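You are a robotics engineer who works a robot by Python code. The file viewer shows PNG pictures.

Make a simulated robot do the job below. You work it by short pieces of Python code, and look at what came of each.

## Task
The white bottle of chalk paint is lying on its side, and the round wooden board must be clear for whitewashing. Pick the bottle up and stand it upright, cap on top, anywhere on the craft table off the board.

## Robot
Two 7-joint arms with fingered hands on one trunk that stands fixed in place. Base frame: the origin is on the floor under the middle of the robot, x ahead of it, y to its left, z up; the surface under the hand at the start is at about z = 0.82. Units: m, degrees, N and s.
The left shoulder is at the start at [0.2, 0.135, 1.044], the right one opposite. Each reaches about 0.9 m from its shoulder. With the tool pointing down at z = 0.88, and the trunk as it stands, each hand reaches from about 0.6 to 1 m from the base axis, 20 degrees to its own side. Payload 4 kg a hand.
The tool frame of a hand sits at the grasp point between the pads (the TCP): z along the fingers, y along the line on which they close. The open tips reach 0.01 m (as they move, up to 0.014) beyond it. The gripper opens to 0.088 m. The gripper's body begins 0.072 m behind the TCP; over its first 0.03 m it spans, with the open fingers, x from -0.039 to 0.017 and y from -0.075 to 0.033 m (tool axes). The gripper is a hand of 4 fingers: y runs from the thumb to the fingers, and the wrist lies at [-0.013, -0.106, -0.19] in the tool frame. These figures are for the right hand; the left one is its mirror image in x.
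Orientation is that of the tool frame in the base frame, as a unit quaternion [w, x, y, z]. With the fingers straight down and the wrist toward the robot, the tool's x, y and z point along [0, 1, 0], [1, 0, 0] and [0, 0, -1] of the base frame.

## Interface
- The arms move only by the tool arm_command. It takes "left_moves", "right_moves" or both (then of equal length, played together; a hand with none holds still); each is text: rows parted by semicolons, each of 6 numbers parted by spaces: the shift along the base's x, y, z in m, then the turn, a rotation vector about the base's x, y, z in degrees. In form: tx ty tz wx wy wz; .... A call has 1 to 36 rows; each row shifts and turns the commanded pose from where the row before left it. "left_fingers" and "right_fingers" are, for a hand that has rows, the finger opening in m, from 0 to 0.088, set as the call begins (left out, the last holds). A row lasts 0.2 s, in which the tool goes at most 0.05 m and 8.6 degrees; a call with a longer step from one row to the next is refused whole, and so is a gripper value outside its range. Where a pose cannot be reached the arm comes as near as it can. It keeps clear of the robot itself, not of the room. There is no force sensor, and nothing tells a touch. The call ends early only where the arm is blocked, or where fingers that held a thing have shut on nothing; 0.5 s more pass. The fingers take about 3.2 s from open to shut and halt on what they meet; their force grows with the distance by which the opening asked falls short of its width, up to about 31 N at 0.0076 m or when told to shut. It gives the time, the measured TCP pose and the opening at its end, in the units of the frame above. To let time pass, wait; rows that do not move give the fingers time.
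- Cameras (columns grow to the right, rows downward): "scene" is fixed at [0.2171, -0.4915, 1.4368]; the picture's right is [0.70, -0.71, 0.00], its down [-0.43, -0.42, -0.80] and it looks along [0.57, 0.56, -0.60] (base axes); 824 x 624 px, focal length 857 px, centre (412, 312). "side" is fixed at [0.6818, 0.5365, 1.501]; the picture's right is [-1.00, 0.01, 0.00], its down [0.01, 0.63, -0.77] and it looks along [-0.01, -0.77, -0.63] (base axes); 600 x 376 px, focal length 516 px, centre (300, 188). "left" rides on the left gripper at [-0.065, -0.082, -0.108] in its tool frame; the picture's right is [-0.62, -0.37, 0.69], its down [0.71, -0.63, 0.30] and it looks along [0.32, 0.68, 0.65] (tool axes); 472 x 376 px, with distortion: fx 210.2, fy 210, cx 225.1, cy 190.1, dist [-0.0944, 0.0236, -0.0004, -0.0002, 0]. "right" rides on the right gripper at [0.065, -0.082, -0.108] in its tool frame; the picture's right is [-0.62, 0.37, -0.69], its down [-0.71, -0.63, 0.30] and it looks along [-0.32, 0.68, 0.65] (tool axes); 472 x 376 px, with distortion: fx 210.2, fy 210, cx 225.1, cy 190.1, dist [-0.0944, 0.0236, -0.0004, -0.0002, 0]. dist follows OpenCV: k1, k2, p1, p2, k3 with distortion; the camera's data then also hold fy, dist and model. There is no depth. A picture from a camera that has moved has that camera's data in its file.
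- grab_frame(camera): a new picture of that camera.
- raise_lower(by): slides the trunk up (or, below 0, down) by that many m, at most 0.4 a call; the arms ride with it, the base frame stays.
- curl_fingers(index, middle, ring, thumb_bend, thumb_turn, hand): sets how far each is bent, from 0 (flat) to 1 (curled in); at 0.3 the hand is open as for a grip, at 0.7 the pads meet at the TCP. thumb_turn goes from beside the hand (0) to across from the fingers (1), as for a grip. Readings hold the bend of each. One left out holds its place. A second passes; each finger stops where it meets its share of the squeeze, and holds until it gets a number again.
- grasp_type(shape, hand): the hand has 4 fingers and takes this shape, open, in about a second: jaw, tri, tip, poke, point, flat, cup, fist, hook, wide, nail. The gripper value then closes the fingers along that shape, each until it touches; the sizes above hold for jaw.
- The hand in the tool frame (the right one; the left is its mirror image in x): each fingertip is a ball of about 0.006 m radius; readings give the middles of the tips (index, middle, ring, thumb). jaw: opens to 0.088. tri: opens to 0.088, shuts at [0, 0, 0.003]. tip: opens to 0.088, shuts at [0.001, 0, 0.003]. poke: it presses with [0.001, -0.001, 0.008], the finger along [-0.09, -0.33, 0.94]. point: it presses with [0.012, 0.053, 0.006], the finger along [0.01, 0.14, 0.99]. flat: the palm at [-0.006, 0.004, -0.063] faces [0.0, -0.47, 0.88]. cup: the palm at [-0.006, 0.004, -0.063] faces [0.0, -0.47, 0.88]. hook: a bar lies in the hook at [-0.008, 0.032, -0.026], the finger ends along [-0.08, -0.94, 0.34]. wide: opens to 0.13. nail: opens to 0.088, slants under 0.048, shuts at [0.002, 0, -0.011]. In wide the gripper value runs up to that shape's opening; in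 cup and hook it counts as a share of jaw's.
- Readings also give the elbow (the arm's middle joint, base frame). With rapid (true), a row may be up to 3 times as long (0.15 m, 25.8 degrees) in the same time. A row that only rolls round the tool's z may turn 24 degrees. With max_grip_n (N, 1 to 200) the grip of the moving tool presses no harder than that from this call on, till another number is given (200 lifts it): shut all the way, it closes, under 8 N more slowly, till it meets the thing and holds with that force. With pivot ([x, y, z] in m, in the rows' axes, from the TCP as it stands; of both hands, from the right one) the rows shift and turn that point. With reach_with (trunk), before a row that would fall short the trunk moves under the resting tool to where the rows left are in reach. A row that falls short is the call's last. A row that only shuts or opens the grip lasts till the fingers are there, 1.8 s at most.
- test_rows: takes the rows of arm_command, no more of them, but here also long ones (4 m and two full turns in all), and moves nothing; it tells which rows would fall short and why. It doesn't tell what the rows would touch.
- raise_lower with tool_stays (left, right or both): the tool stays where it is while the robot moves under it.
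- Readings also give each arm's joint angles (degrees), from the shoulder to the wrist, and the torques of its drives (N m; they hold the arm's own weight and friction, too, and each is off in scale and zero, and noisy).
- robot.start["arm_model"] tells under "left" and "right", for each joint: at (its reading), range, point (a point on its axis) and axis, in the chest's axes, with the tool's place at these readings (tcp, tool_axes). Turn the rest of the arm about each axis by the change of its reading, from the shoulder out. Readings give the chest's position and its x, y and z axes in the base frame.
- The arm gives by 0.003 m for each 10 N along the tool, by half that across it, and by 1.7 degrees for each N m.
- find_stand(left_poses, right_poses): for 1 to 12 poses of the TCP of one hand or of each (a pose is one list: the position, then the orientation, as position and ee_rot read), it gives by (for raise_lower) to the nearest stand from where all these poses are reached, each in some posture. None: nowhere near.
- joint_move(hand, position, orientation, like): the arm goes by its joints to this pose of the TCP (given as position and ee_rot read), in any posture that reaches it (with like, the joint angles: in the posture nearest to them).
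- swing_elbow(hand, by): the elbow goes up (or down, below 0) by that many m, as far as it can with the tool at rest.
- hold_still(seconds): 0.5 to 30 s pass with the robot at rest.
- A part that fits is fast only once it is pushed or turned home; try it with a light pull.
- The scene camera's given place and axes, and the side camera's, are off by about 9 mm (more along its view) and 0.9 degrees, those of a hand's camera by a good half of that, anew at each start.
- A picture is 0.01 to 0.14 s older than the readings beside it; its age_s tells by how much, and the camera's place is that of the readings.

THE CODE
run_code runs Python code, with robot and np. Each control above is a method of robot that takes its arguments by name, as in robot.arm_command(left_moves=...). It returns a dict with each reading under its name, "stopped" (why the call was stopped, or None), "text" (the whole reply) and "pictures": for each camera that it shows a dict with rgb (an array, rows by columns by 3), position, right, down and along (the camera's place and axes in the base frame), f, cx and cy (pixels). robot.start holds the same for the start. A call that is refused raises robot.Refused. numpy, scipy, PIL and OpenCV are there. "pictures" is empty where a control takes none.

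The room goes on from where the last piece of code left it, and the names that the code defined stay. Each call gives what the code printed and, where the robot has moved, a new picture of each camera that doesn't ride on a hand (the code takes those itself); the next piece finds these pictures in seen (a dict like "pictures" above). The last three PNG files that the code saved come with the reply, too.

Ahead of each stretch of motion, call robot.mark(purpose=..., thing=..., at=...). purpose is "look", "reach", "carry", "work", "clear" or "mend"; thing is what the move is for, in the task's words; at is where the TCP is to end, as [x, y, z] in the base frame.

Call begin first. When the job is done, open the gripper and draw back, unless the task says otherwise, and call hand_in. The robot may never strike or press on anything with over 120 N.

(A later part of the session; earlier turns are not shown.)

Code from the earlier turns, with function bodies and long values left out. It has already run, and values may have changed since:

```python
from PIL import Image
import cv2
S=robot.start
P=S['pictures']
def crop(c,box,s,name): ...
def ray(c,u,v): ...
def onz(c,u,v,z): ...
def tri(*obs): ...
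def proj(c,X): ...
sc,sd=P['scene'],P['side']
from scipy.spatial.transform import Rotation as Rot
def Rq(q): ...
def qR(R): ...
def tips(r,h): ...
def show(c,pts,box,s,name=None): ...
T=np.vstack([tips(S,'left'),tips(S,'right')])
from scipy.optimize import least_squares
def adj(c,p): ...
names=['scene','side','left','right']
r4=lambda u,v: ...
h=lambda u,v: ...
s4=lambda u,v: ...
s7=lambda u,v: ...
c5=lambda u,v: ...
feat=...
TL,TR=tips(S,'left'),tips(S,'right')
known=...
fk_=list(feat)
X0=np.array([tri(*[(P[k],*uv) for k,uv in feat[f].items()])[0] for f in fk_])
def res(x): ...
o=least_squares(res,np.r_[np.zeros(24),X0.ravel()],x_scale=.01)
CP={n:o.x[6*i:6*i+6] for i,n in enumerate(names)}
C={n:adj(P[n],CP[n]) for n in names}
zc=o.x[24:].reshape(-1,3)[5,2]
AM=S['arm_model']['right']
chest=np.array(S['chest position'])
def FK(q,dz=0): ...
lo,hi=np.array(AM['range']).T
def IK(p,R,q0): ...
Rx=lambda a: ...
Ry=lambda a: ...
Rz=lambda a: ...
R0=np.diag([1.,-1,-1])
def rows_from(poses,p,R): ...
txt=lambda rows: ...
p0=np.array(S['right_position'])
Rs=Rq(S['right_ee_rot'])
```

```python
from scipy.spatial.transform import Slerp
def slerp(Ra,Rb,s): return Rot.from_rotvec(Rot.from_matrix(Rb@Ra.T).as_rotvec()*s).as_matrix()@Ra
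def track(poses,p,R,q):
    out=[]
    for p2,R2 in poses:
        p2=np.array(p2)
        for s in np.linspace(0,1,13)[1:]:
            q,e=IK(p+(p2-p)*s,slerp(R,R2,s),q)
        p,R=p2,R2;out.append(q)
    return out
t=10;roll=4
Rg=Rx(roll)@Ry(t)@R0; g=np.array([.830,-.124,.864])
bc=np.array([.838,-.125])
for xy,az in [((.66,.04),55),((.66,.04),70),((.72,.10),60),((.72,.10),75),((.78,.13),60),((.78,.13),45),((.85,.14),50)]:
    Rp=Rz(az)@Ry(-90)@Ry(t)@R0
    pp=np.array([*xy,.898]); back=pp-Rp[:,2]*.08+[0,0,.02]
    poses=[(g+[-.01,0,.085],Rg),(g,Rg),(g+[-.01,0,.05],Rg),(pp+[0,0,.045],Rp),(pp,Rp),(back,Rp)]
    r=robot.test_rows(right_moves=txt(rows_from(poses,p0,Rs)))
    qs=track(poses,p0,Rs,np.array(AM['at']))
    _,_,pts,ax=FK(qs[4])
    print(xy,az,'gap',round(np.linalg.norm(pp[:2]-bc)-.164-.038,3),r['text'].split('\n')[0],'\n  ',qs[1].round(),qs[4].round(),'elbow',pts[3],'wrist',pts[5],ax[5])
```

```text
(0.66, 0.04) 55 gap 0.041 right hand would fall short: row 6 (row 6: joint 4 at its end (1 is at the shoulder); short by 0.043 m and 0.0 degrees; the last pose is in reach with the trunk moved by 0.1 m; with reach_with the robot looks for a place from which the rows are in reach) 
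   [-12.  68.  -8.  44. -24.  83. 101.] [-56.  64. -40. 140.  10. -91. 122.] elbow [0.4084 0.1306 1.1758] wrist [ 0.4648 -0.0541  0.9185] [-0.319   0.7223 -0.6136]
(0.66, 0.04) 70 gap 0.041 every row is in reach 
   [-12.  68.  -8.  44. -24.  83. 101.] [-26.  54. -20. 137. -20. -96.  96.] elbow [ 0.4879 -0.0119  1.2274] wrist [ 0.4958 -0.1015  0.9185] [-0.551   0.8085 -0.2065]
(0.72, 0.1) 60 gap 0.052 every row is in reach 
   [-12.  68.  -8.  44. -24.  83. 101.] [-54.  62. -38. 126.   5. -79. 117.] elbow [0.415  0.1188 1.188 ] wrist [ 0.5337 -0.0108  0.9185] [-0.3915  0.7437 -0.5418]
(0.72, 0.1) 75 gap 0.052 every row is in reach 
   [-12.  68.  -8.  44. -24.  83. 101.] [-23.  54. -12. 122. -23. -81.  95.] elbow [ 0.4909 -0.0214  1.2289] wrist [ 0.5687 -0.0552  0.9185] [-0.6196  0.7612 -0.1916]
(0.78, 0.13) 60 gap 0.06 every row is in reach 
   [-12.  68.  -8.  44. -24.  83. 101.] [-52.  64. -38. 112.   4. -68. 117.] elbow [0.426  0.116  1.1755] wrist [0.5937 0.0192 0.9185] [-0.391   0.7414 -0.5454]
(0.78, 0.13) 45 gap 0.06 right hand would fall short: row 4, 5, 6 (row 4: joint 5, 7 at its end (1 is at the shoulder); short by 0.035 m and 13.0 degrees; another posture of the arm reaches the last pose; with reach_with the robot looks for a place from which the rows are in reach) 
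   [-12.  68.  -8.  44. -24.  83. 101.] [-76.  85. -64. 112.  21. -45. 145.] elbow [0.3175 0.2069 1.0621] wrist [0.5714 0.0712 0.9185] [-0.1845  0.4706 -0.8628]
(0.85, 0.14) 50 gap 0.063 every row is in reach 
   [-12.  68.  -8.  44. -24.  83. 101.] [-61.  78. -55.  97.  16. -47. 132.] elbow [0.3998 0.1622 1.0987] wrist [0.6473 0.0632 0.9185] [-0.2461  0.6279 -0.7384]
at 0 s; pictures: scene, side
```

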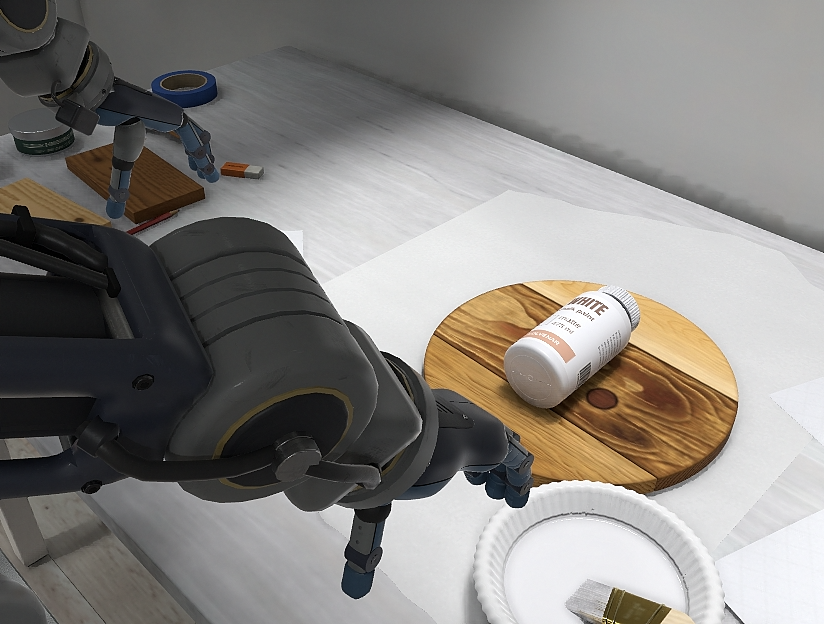

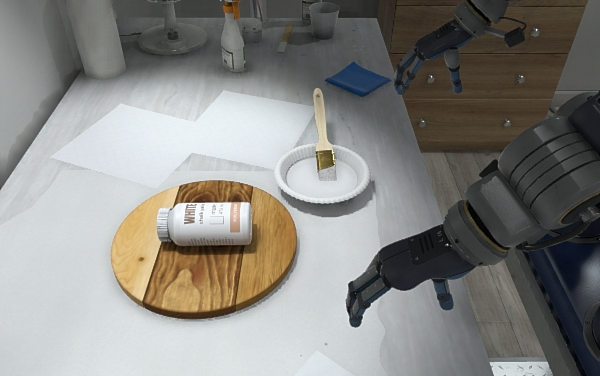

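```python
print('sheet',onz(C['scene'],303,230.5,.8195),onz(C['left'],215,201,.8195),onz(C['left'],340,340,.8195))
ease=lambda s:s*s*(3-2*s)
pre=g+np.array([-.004,-.005,.078])
N=18;poses=[]
c1=p0+[.15,.06,0];c2=pre+[-.03,-.012,.06]
for i in range(1,N+1):
    s=ease(i/N)
    p=(1-s)**3*p0+3*(1-s)**2*s*c1+3*(1-s)*s*s*c2+s**3*pre
    poses.append((p,slerp(Rs,Rg,s)))
rows=rows_from(poses,p0,Rs)
print(np.linalg.norm(rows[:,:3],axis=1).max(),np.linalg.norm(rows[:,3:],axis=1).max())
tr=robot.test_rows(right_moves=txt(rows))['text'];print(tr)
if tr.startswith('every row'):
    robot.mark(purpose='reach',thing='white bottle of chalk paint',at=g.tolist())
    r=robot.grasp_type(shape='wide',hand='right')
    r=robot.arm_command(right_moves=txt(rows),right_fingers=0.112)
    print(r['text'])
    F1=robot.grab_frame(camera='right')['pictures']['right']
    def bottle(b,a,rad=.038,L=.162):
        a=np.array(a,float);a/=np.linalg.norm(a);u=np.cross(a,[0,1,0.01]);u/=np.linalg.norm(u);v=np.cross(a,u);pts=[np.array(b)]
        for d,rr in [(.006,rad),(.125,rad),(L-.02,.029),(L,.029)]:
            for th in np.linspace(0,2*np.pi,40,endpoint=False): pts.append(b+a*d+rr*(u*np.cos(th)+v*np.sin(th)))
        return np.array(pts)
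    B=bottle(np.array([.751,-.1245,.8745]),[1,.01,0])
    show(adj(F1,CP['right']),np.vstack([B,tips(r,'right')]),(0,0,472,376),3,'a.png')
```

```text
sheet [0.824  0.3163 0.8195] [0.8284 0.3144 0.8195] [0.472  0.239  0.8195]
0.04219103846391221 7.480994650089429
every row is in reach
right fingertips at the last pose, as now bent (base frame): [[0.83, -0.177, 0.936], [0.816, -0.178, 0.937], [0.803, -0.178, 0.943], [0.825, -0.078, 0.945]]
time_s: 5.6
left_position: [0.5616, 0.1765, 1.0416]
left_ee_rot: [0.0, 0.707, 0.707, -0.001]
left_opening: 0.0879
left_shape: jaw
left_bend: [0.3, 0.3, 0.3, 0.3, 0.97]
left_fingertips: [[-0.0054, 0.0492, 0.0018], [0.0089, 0.0498, 0.0031], [0.0238, 0.05, -0.0003], [-0.0001, -0.0506, 0.0008]]
left_joint angles: [-5.1, -7.8, -15.8, 137.0, 18.2, 14.9, -27.4]
left_joint torques: [0.07, -4.61, 0.28, -5.42, 0.11, -0.45, 0.04]
left_elbow: [0.1852, 0.1467, 1.4055]
right_position: [0.8247, -0.1285, 0.9416]
right_ee_rot: [-0.035, 0.996, 0.005, -0.087]
right_opening: 0.1111
right_shape: wide
right_bend: [0.22, 0.22, 0.2, 0.0, 1.0]
right_fingertips: [[0.0047, 0.0611, -0.005], [-0.0096, 0.0623, -0.0038], [-0.0226, 0.0635, -0.0073], [-0.0001, -0.0619, -0.0061]]
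right_joint angles: [-10.5, 61.0, -5.1, 44.0, -27.0, 88.9, 97.5]
right_joint torques: [-0.01, -22.55, -1.71, -5.62, -0.48, 0.24, -0.1]
right_elbow: [0.5281, -0.0742, 1.1871]
right joints allow a turn about the tool's z of: [10.0, -180.0]
trunk travel left (down, up): [-0.499, 0.271]
chest position: [0.2015, 0.0002, 1.0438]
chest axes: [[1.0, 0.0, -0.0015], [0.0, 1.0, -0.0001], [0.0015, 0.0001, 1.0]]
at 6 s; pictures: scene, side, a.png
```

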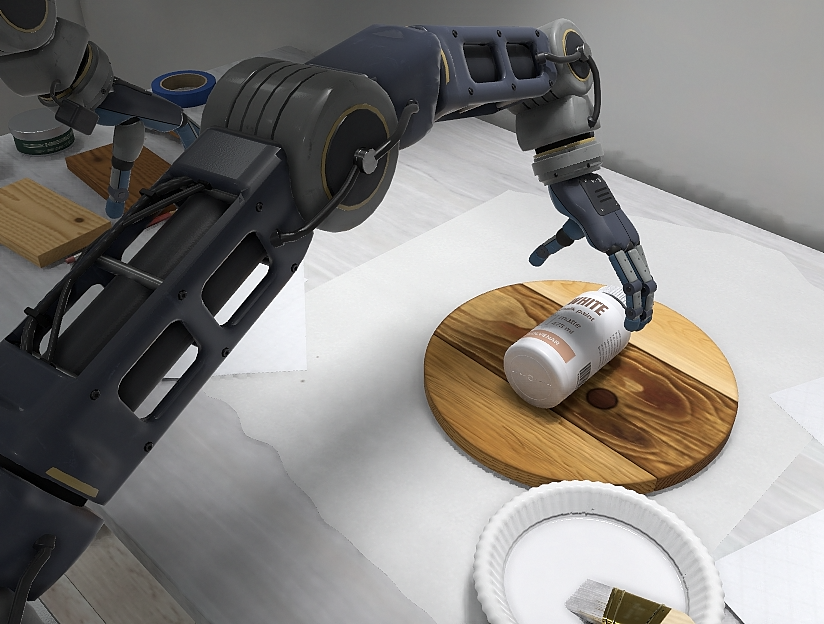

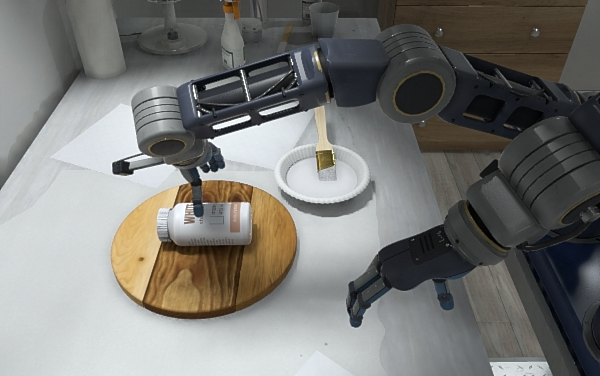

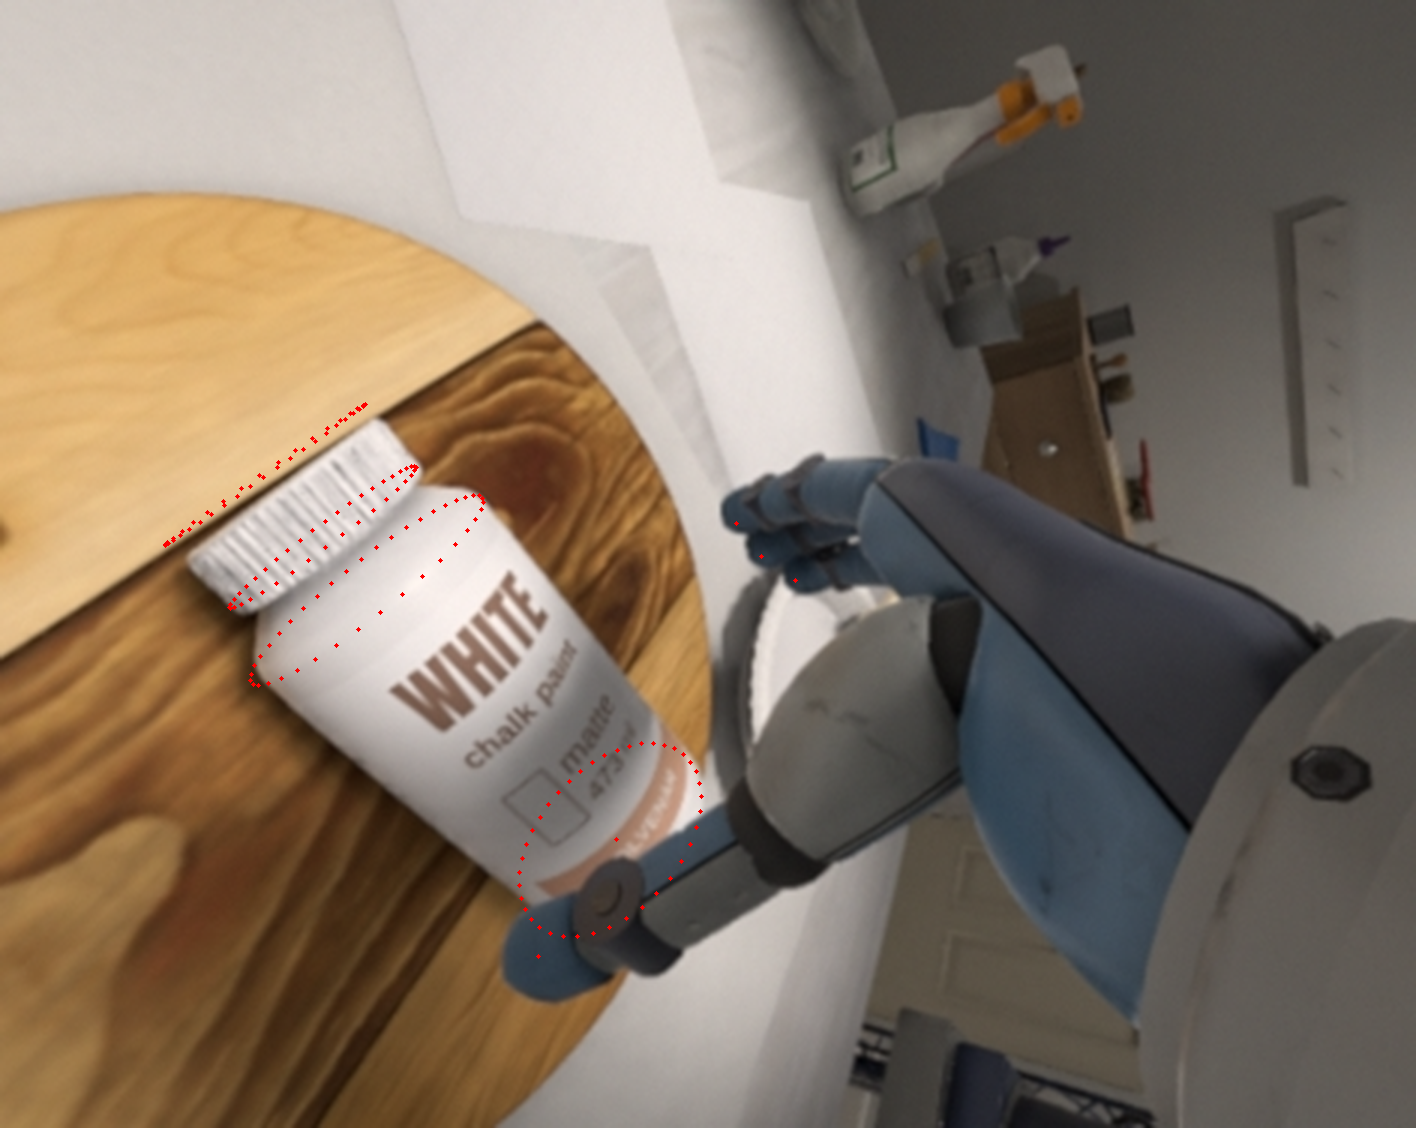

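```python
g=np.array([.829,-.1242,.864])
N=7
poses=[(pre+(g-pre)*ease(i/N),Rg) for i in range(1,N+1)]
robot.mark(purpose='reach',thing='white bottle of chalk paint',at=g.tolist())
r=robot.arm_command(right_moves=txt(rows_from(poses,pre,Rg)))
def brief(r): 
    for k in ['stopped','time_s','right_position','right_ee_rot','right_opening','right_bend','right_fingertips','right_joint angles','right_joint torques','right_elbow']: print(k,r[k])
brief(r)
if r['stopped'] is None and np.linalg.norm(np.array(r['right_position'])-g)<.004:
    r=robot.arm_command(right_moves='0 0 0 0 0 0',right_fingers=0.0)
    brief(r)
rg=r
F2=robot.grab_frame(camera='right')['pictures']['right']
B=bottle(np.array([.749,-.125,.8745]),[1,.01,0],L=.16)
show(adj(F2,CP['right']),np.vstack([B,tips(r,'right')]),(0,0,472,376),3,'a.png')
show(adj(robot.grab_frame(camera='scene')['pictures']['scene'],CP['scene']),[],(470,230,690,430),5,'b.png');
```

```text
stopped None
time_s 7.3
right_position [0.8292, -0.1227, 0.8652]
right_ee_rot [-0.035, 0.996, 0.005, -0.087]
right_opening 0.1111
right_bend [0.22, 0.22, 0.2, 0.0, 1.0]
right_fingertips [[0.0047, 0.0611, -0.005], [-0.0096, 0.0623, -0.0038], [-0.0226, 0.0635, -0.0073], [-0.0001, -0.0619, -0.0061]]
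right_joint angles [-11.2, 67.1, -5.6, 45.4, -26.3, 82.6, 101.4]
right_joint torques [-0.24, -22.5, -1.73, -5.8, -0.42, 0.35, -0.06]
right_elbow [0.5405, -0.0729, 1.1495]
stopped None
time_s 9.8
right_position [0.8282, -0.1223, 0.8661]
right_ee_rot [-0.036, 0.996, 0.006, -0.087]
right_opening 0.0659
right_bend [0.46, 0.47, 0.46, 0.38, 0.97]
right_fingertips [[0.0041, 0.0312, 0.0047], [-0.0095, 0.0326, 0.0025], [-0.0233, 0.0328, 0.0002], [0.0027, -0.0461, 0.0018]]
right_joint angles [-11.2, 66.8, -5.6, 46.0, -26.3, 82.2, 101.5]
right_joint torques [-0.03, -22.17, -1.68, -5.44, -0.43, 0.02, -0.04]
right_elbow [0.5401, -0.0704, 1.152]
at 10 s; pictures: scene, side, a.png, b.png
```

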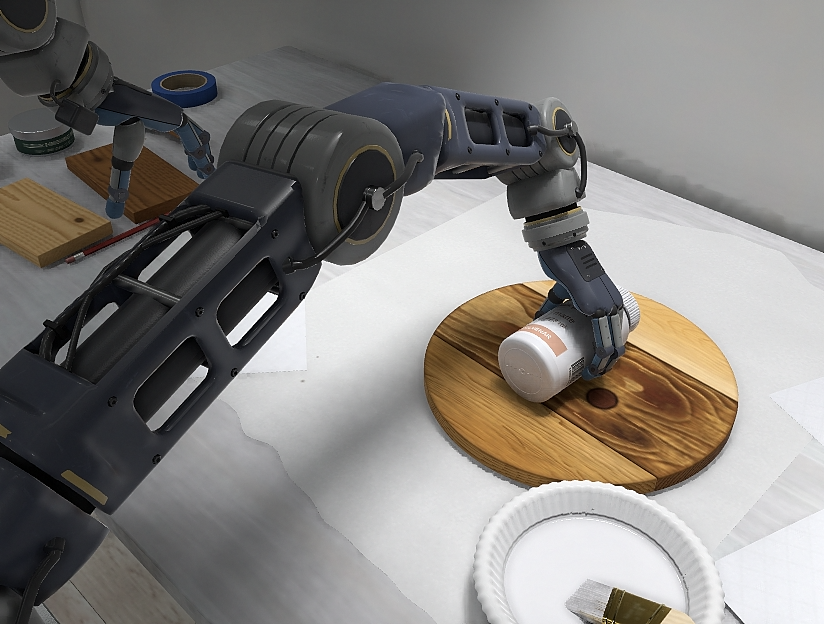

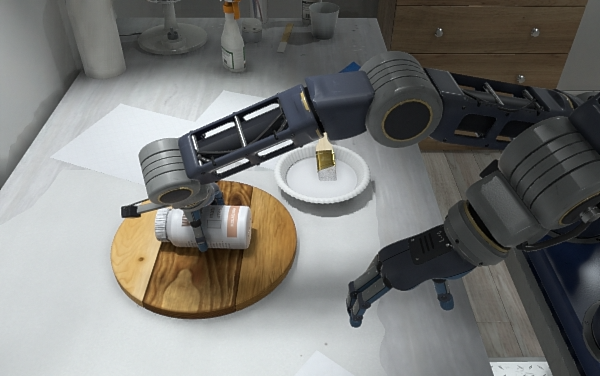

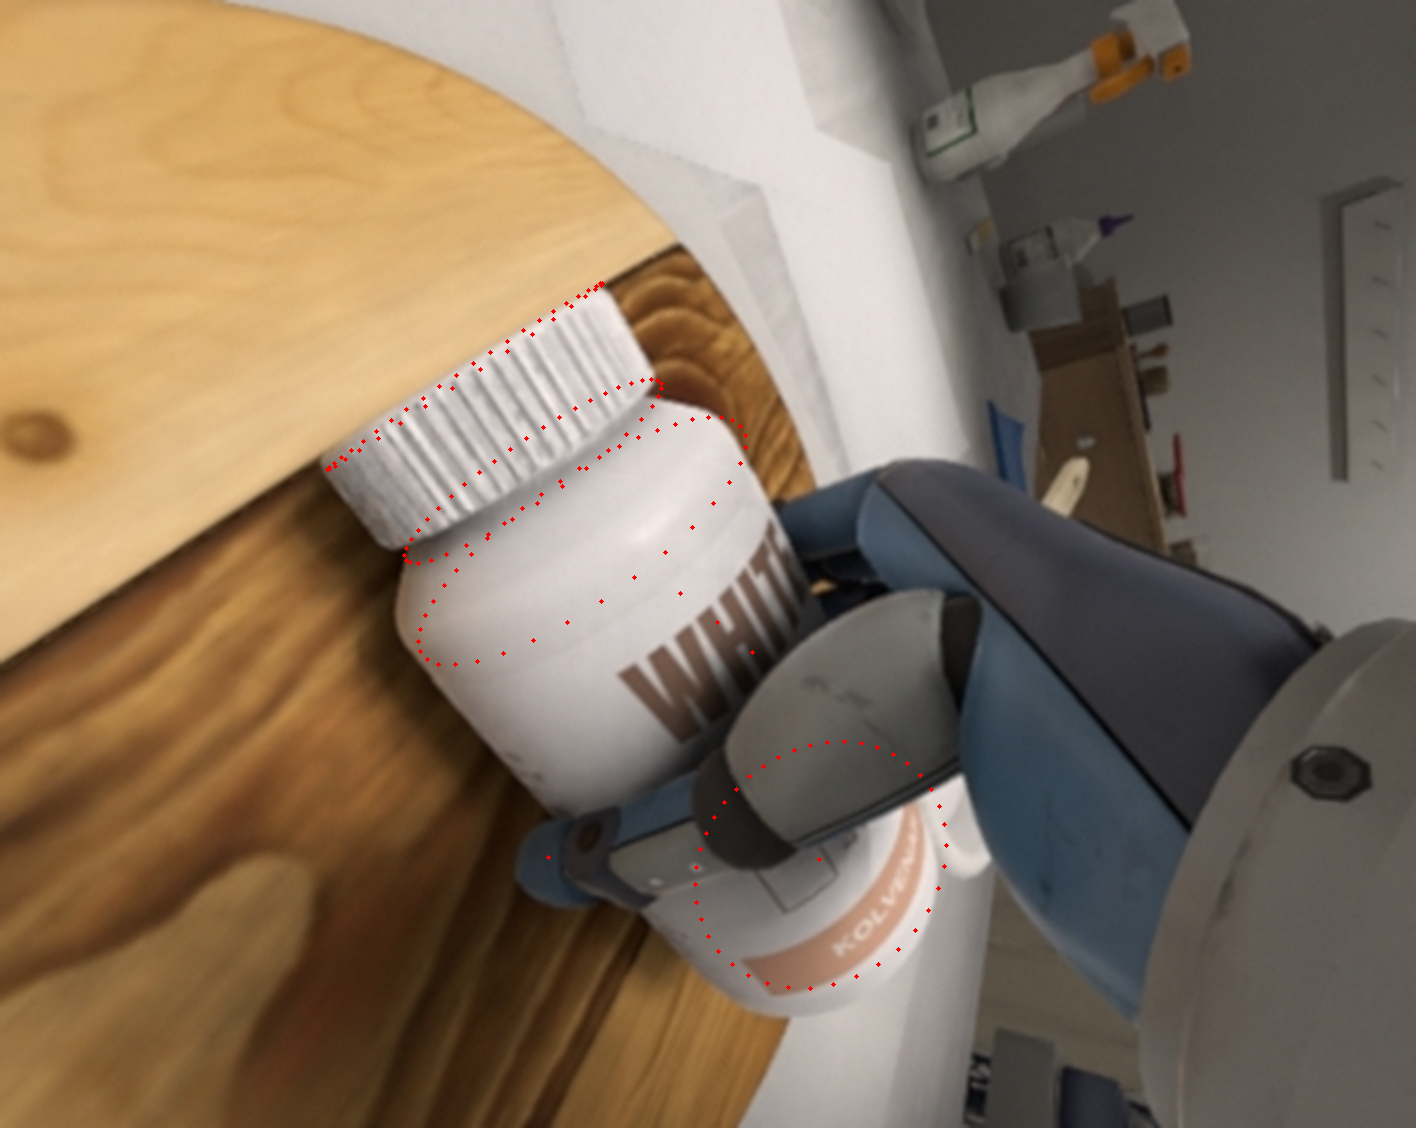

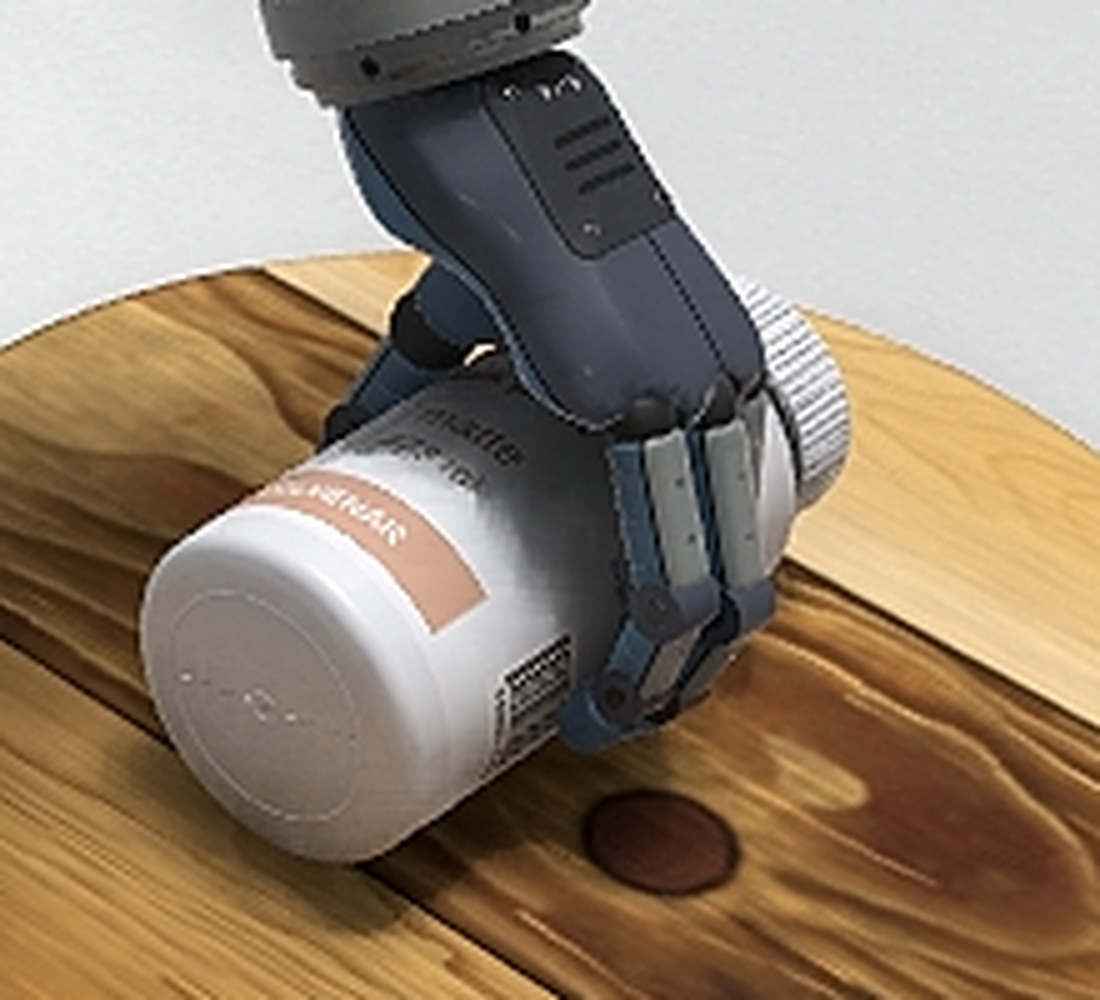

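```python
def dline(c,uv,b,a):
    p,d=ray(c,*uv);n=np.cross(d,a);return abs((b-p)@n)/np.linalg.norm(n)
H=adj(F2,CP['right']);t3=lambda L:[(u/3,v/3) for u,v in L];cs=lambda L:[(470+u/5,230+v/5) for u,v in L]
hb=t3([(420,660),(480,733),(540,800),(660,930),(700,975),(750,460),(775,505),(800,560)]);hc=t3([(335,485),(385,540),(612,297),(650,365)])
sb=cs([(240,505),(300,462),(400,400),(430,815),(490,775),(550,735)])
def f(x):
    b=x[:3];a=np.array([1,x[3],x[4]]);a/=np.linalg.norm(a)
    r=[dline(H,uv,b,a)-x[5] for uv in hb]+[dline(H,uv,b,a)-x[6] for uv in hc]+[dline(C['scene'],uv,b+x[7:10],a)-x[5] for uv in sb]
    r+=list((proj(C['scene'],b+x[7:10])[0]-cs([(260,705)])[0])*.001)+list(x[7:10]*.3)
    return np.array(r)*1000
o=least_squares(f,[.75,-.12,.876,0,0,.038,.029,0,0,0]);print(o.x,o.fun.round(1))
b=o.x[:3];a=np.array([1,*o.x[3:5]]);a/=np.linalg.norm(a)
Rm=Rq(rg['right_ee_rot']);pm=np.array(rg['right_position'])
bt=Rm.T@(b-pm);at=Rm.T@a;print('tool',bt,at,bt@at)
def align(a,b):
    v=np.cross(a,b);return Rot.from_rotvec(v/np.linalg.norm(v)*np.arctan2(np.linalg.norm(v),a@b)).as_matrix()
ZT=.8195
def plan(xy,az,N=26):
    Rp=Rz(az)@Ry(-90)@Ry(10)@R0;Rp=align(Rp@at,np.array([0,0,1.]))@Rp
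    pp=np.array([*xy,ZT])-Rp@bt
    hov=pp+[0,0,.028]
    c1=g+[-.005,0,.13];c2=hov+[0,-.03,.07];poses=[]
    for i in range(1,N+1):
        s=ease(i/N)
        p=(1-s)**3*g+3*(1-s)**2*s*c1+3*(1-s)*s*s*c2+s**3*hov
        poses.append((p,slerp(Rg,Rp,ease(np.clip((i-3)/(N-4),0,1)))))
    return Rp,pp,hov,poses
for xy,az in [((.775,.125),75),((.775,.125),82),((.775,.125),90)]:
    Rp,pp,hov,poses=plan(xy,az,28)
    rows=rows_from(poses+[(pp,Rp),(pp-Rp[:,2]*.08+[0,0,.02],Rp),(pp-Rp[:,2]*.13+[0,0,.08],Rp)],g,Rg)
    print(az,pp,np.linalg.norm(rows[:28,:3],axis=1).max(),np.linalg.norm(rows[:,3:],axis=1).max(),robot.test_rows(right_moves=txt(rows))['text'])
    Bt=bottle(bt,at,L=.16)
    print(' low',np.array([(p+Bt@R.T)[:,2].min() for p,R in poses]).round(3))
    q=np.array(rg['right_joint angles'])
    for i,(p,R) in enumerate(poses):
        q,e=IK(p,R,q)
        if i%4==3: print('  ',q.round(),FK(q)[2][3],FK(q)[2][5])
```

```text
[ 0.7514 -0.1141  0.8775 -0.0477 -0.0034  0.0365  0.0285 -0.     -0.0006
 -0.0005] [-0.3  0.2  0.1 -0.2  0.2 -0.1  0.3 -0.1  0.5 -0.4 -0.1  0.  -0.8  0.2
  0.3 -0.3  0.   0.4  0.2  0.2 -0.  -0.2 -0.2]
tool [-0.0774 -0.0095  0.0027] [ 0.9834  0.0535 -0.1734] -0.07710048678933139
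75 [0.783  0.134  0.8966] 0.019944459237865614 6.947235571234684 every row is in reach
right fingertips at the last pose, as now bent (base frame): [[0.779, 0.009, 1.004], [0.78, 0.005, 0.992], [0.78, -0.001, 0.978], [0.704, 0.026, 0.998]]
 low [0.839 0.843 0.849 0.857 0.866 0.874 0.882 0.89  0.896 0.901 0.904 0.906
 0.907 0.906 0.904 0.9   0.896 0.892 0.887 0.882 0.877 0.872 0.866 0.86
 0.854 0.851 0.848 0.848]
   [-11.  65.  -6.  46. -26.  83. 101.] [ 0.5377 -0.0719  1.161 ] [ 0.8466 -0.0305  1.081 ]
   [-12.  52.  -4.  64. -27.  68. 103.] [ 0.5018 -0.0744  1.2363] [ 0.8025 -0.0291  1.1312]
   [-13.  38.  -1.  86. -29.  40. 106.] [ 0.444  -0.0803  1.3072] [ 0.7239 -0.0226  1.1593]
   [-24.  32. -12. 105. -32.   1. 114.] [ 0.4072 -0.0536  1.3307] [ 0.6523 -0.0164  1.1257]
   [-31.  40. -20. 113. -22. -39. 105.] [ 0.4266 -0.0128  1.2997] [ 0.6218 -0.0159  1.044 ]
   [-29.  51. -17. 111. -21. -65. 101.] [ 0.4699 -0.0014  1.2464] [ 0.626  -0.0201  0.9657]
   [-28.  55. -16. 109. -21. -72. 100.] [0.4838 0.0006 1.2248] [ 0.6308 -0.021   0.9394]
82 [0.7818 0.1349 0.8966] 0.02003143156757527 7.178254987862172 every row is in reach
right fingertips at the last pose, as now bent (base frame): [[0.793, 0.011, 1.004], [0.794, 0.006, 0.992], [0.795, 0.001, 0.978], [0.717, 0.018, 0.998]]
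 low [0.839 0.843 0.849 0.857 0.866 0.874 0.883 0.89  0.896 0.901 0.905 0.907
 0.907 0.906 0.904 0.901 0.897 0.892 0.887 0.882 0.877 0.872 0.866 0.86
 0.854 0.851 0.848 0.848]
   [-11.  65.  -6.  46. -26.  83. 101.] [ 0.5377 -0.072   1.1611] [ 0.8465 -0.0306  1.0811]
   [-12.  52.  -3.  64. -26.  68. 102.] [ 0.5018 -0.0763  1.2369] [ 0.8026 -0.0312  1.132 ]
   [-11.  38.   1.  86. -27.  40. 103.] [ 0.4451 -0.0877  1.3076] [ 0.7253 -0.0294  1.1607]
   [-13.  32.   0. 104. -30.   2. 104.] [ 0.4162 -0.0856  1.3314] [ 0.658  -0.0291  1.1269]
   [-14.  39.  -1. 111. -28. -37.  98.] [ 0.4468 -0.0729  1.3028] [ 0.6339 -0.0322  1.0443]
   [-12.  50.   1. 108. -33. -60.  93.] [ 0.4939 -0.0741  1.2481] [ 0.6434 -0.0368  0.9657]
   [-11.  54.   2. 106. -35. -66.  92.] [ 0.5082 -0.0745  1.226 ] [ 0.6496 -0.0374  0.9394]
90 [0.7803 0.1358 0.8966] 0.020118729455508154 7.456831164716478 every row is in reach
right fingertips at the last pose, as now bent (base frame): [[0.809, 0.014, 1.004], [0.811, 0.01, 0.992], [0.813, 0.005, 0.978], [0.732, 0.011, 0.998]]
 low [0.839 0.843 0.849 0.858 0.866 0.875 0.883 0.89  0.897 0.902 0.905 0.907
 0.908 0.907 0.904 0.901 0.897 0.892 0.887 0.882 0.876 0.871 0.866 0.86
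 0.854 0.851 0.848 0.848]
   [-11.  65.  -6.  46. -26.  83. 101.] [ 0.5377 -0.0721  1.1611] [ 0.8465 -0.0307  1.0811]
   [-11.  52.  -3.  64. -26.  68. 101.] [ 0.5019 -0.0784  1.2374] [ 0.8029 -0.0335  1.1328]
   [ -9.  38.   3.  86. -25.  39.  99.] [ 0.4467 -0.0962  1.3075] [ 0.7276 -0.0372  1.1623]
   [ -1.  33.  13. 103. -26.   4.  93.] [ 0.4264 -0.1223  1.3276] [ 0.6659 -0.043   1.128 ]
   [  6.  42.  22. 109. -36. -30.  89.] [ 0.467  -0.1488  1.2898] [ 0.6497 -0.0491  1.0444]
   [  8.  55.  25. 104. -49. -49.  86.] [ 0.513  -0.1659  1.2255] [ 0.6655 -0.0533  0.9656]
   [  9.  59.  25. 101. -53. -53.  85.] [ 0.5257 -0.1685  1.201 ] [ 0.6735 -0.0533  0.9394]
at 10 s; pictures: scene, side
```

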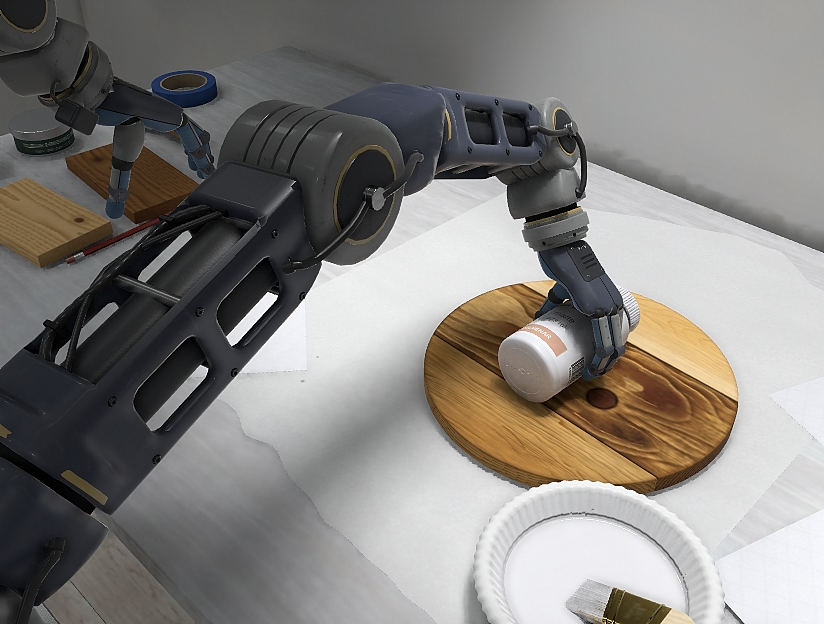

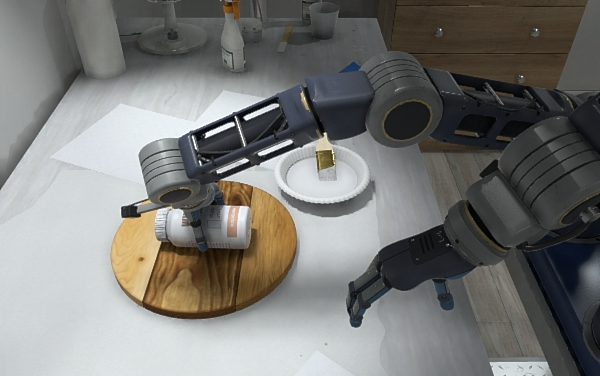

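```python
XY=(.775,.125)
Rp,pp,hov,poses=plan(XY,82,26)
rows=rows_from(poses,g,Rg);print(np.linalg.norm(rows[:,3:],axis=1).max())
robot.mark(purpose='carry',thing='white bottle of chalk paint',at=pp.tolist())
r=robot.arm_command(right_moves=txt(rows));brief(r);rh=r
G={n:adj(robot.grab_frame(camera=n)['pictures'][n],CP[n]) for n in names}
Rm=Rq(r['right_ee_rot']);pm=np.array(r['right_position'])
B=bottle(pm+Rm@bt,Rm@at,rad=.0365,L=.158);print(pm+Rm@bt,Rm@at,hov)
show(G['right'],B,(0,0,472,376),3,'a.png');show(G['left'],B,(130,30,370,250),5,'b.png');show(G['side'],B,(160,236,330,376),7,'c.png');
```

```text
7.827370018333763
stopped None
time_s 15.3
right_position [0.7819, 0.1364, 0.9255]
right_ee_rot [-0.405, 0.57, 0.513, 0.498]
right_opening 0.0598
right_bend [0.48, 0.47, 0.46, 0.38, 0.99]
right_fingertips [[0.0049, 0.0304, 0.0036], [-0.0093, 0.0306, 0.0055], [-0.0227, 0.0317, 0.0015], [-0.0015, -0.0473, 0.0021]]
right_joint angles [-13.7, 53.6, -1.5, 106.1, -34.1, -67.2, 94.0]
right_joint torques [-0.04, -21.69, -0.06, -4.64, 0.37, -1.79, 0.0]
right_elbow [0.5005, -0.0629, 1.2306]
[0.7747 0.1264 0.8485] [0.0046 0.002  1.    ] [0.7818 0.1349 0.9246]
at 15 s; pictures: scene, side, a.png, b.png, c.png
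```

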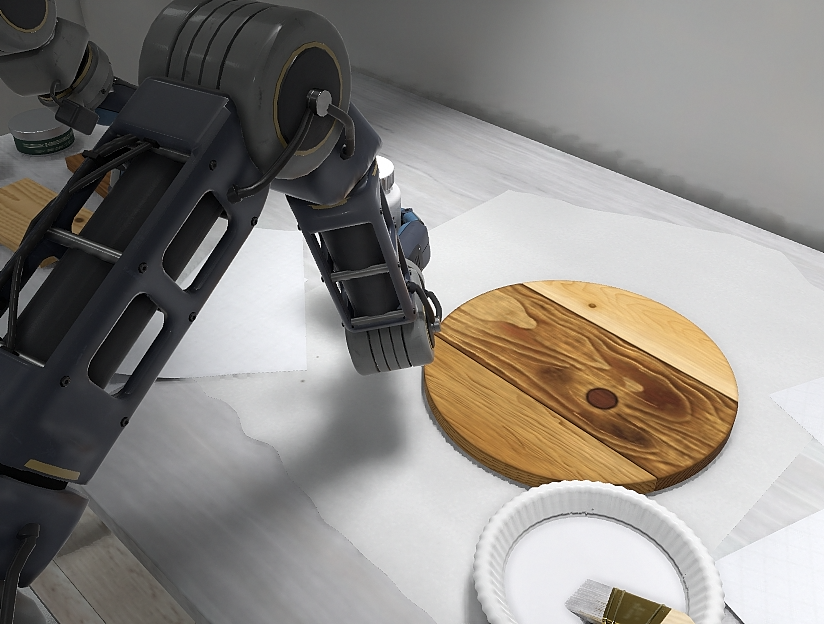

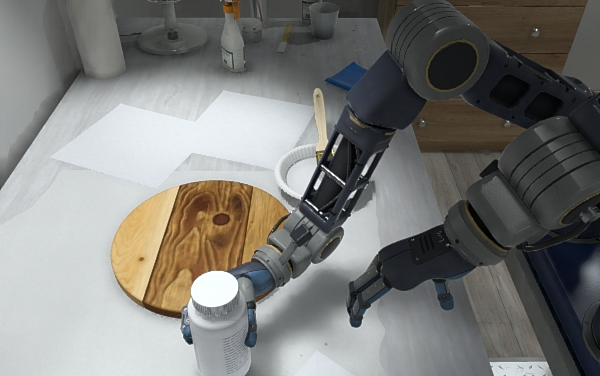

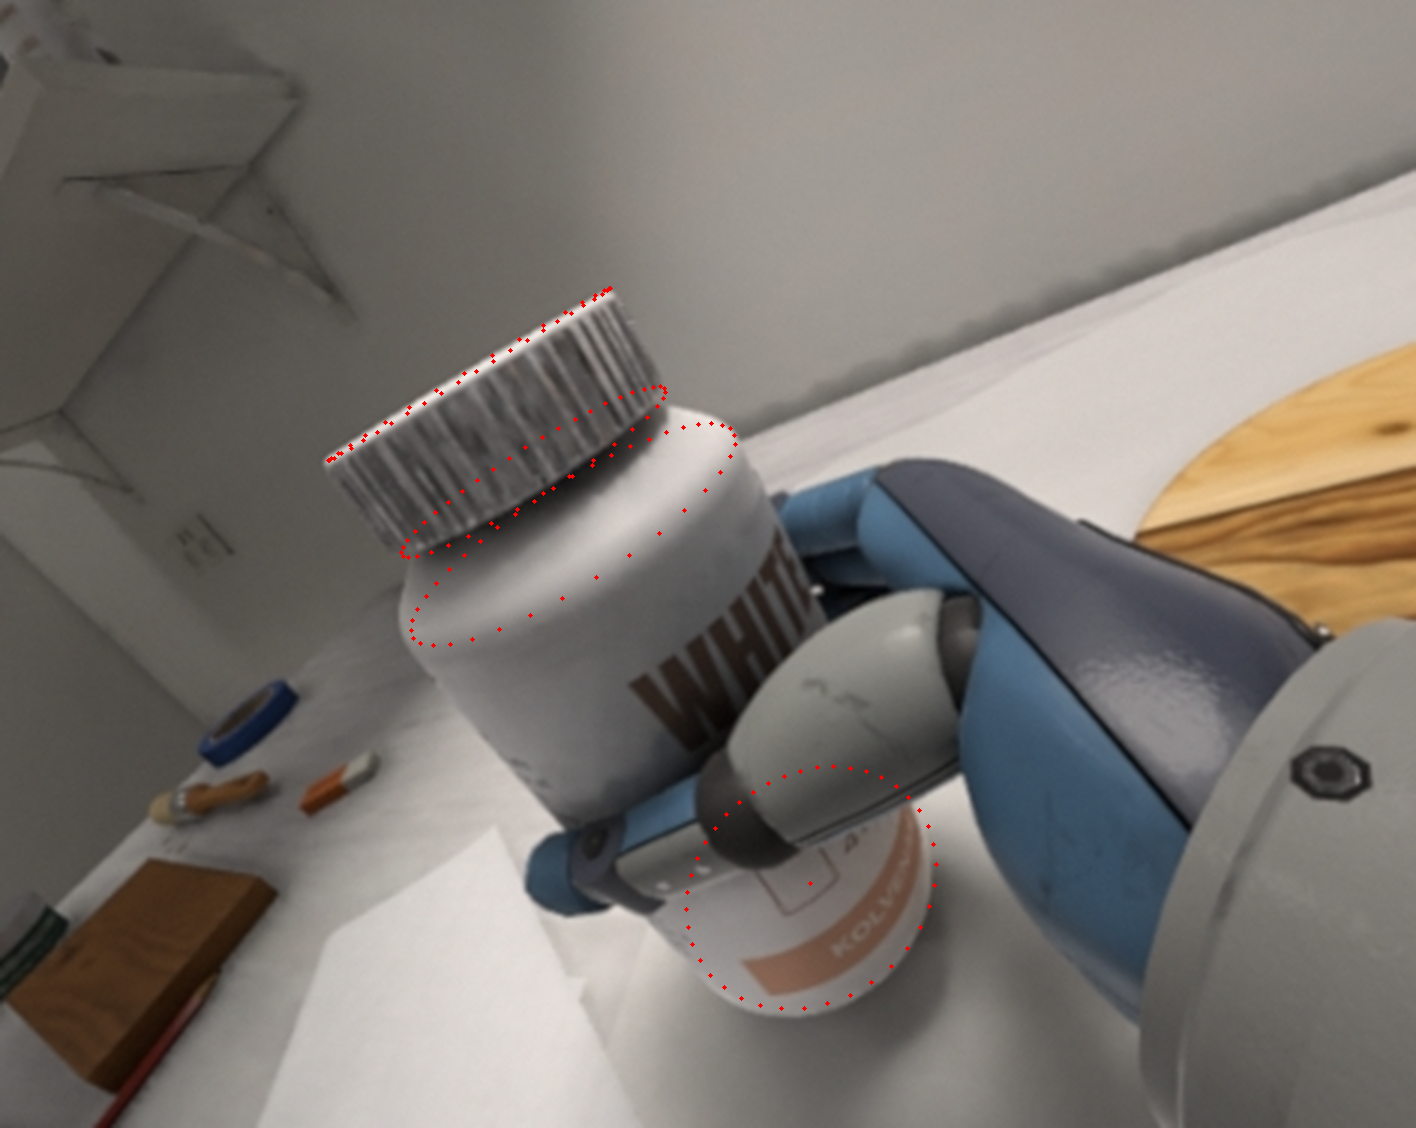

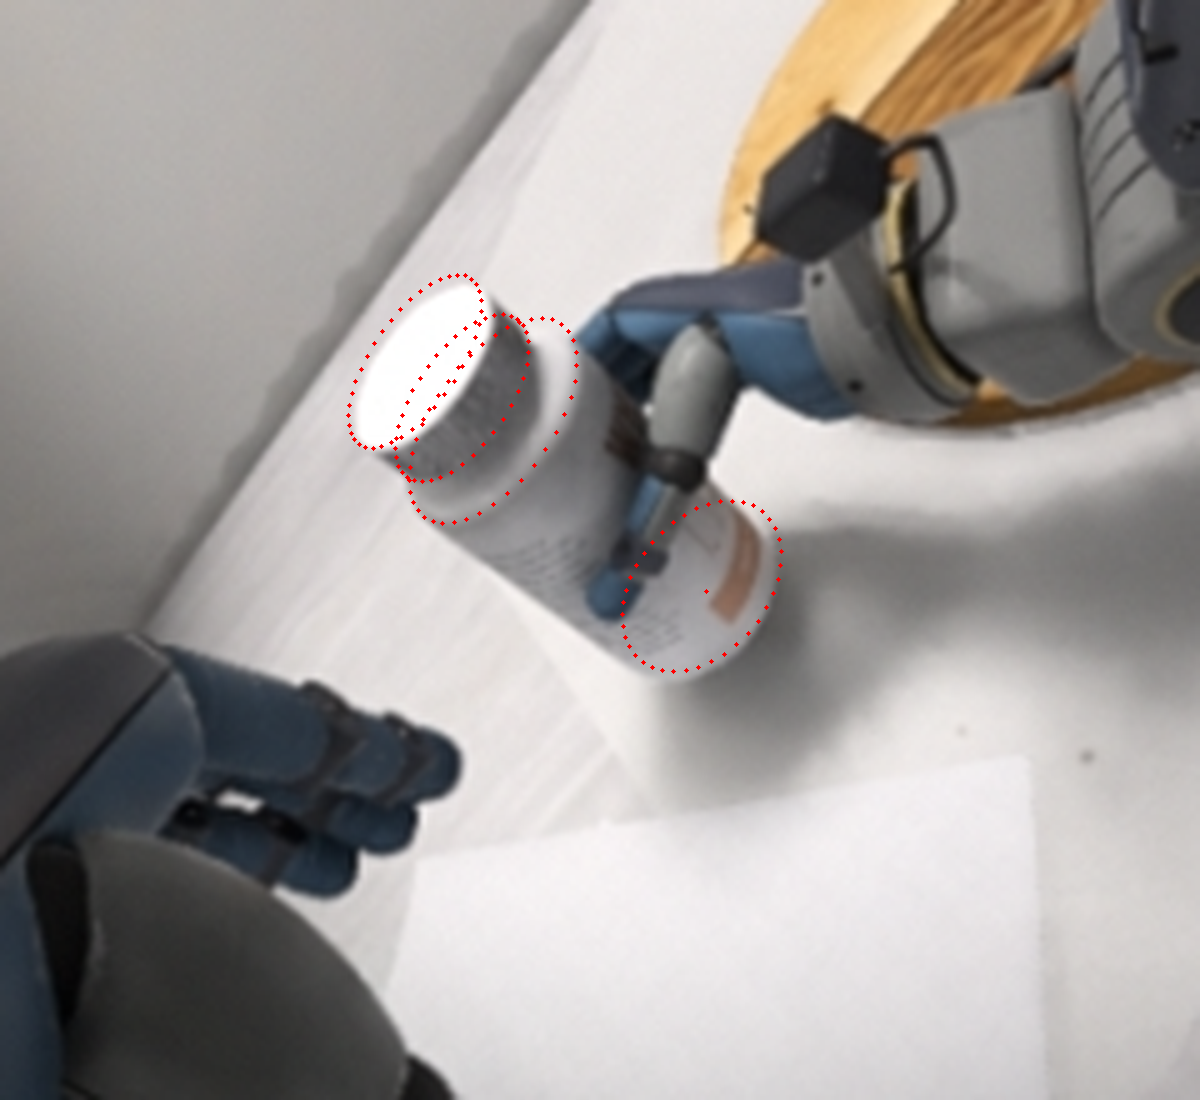

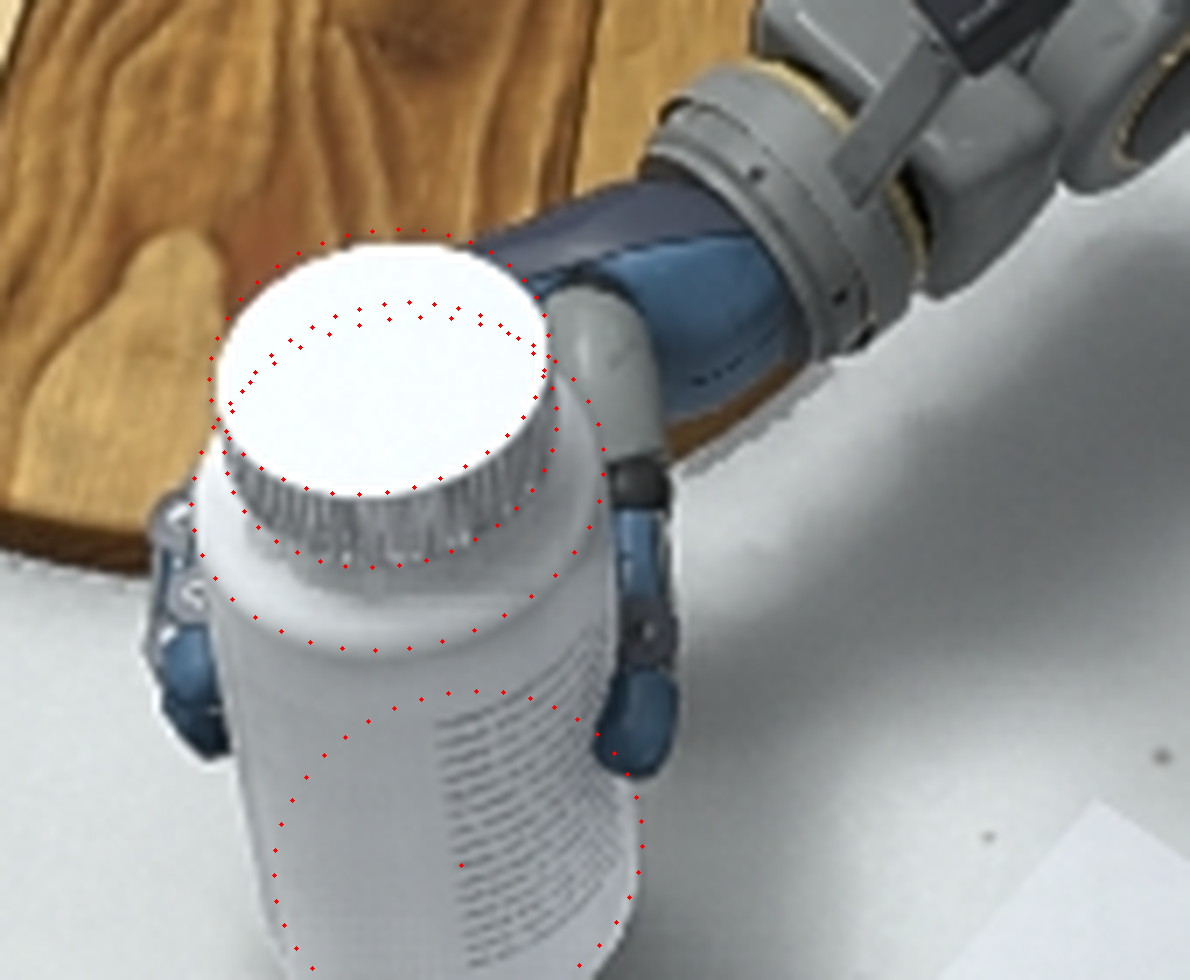

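```python
tq=lambda n=6:np.mean([robot.grab_frame(camera='side')['right_joint torques'] for _ in range(n)],0)
try: print('before',tq())
except Exception as e: print(e)
put=hov+[0,0,-.029];N=7
poses=[(hov+(put-hov)*(1-(1-i/N)**2),Rp) for i in range(1,N+1)]
robot.mark(purpose='carry',thing='white bottle of chalk paint',at=put.tolist())
r=robot.arm_command(right_moves=txt(rows_from(poses,hov,Rp)));brief(r)
try: print('after',tq())
except Exception as e: print(e)
G={n:adj(robot.grab_frame(camera=n)['pictures'][n],CP[n]) for n in names}
Rm=Rq(r['right_ee_rot']);pm=np.array(r['right_position'])
B=bottle(pm+Rm@bt,Rm@at,rad=.0365,L=.158);print(pm+Rm@bt,Rm@at,put)
show(G['right'],B,(0,0,472,376),3,'a.png');show(G['left'],B,(130,30,370,250),5,'b.png');
```

```text
'right_joint torques'
stopped None
time_s 17.0
right_position [0.7812, 0.1369, 0.8963]
right_ee_rot [-0.405, 0.57, 0.513, 0.498]
right_opening 0.0598
right_bend [0.48, 0.47, 0.46, 0.38, 0.99]
right_fingertips [[0.0049, 0.0304, 0.0036], [-0.0093, 0.0306, 0.0055], [-0.0227, 0.0317, 0.0015], [0.0001, -0.0474, 0.0015]]
right_joint angles [-13.4, 57.8, -1.1, 104.3, -33.6, -69.1, 92.2]
right_joint torques [-0.37, -21.03, -0.12, -3.84, 0.32, -1.34, -0.07]
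right_elbow [0.5168, -0.0599, 1.206]
'right_joint torques'
[0.774  0.1269 0.8193] [0.0046 0.002  1.    ] [0.7818 0.1349 0.8956]
at 17 s; pictures: scene, side, a.png, b.png
```

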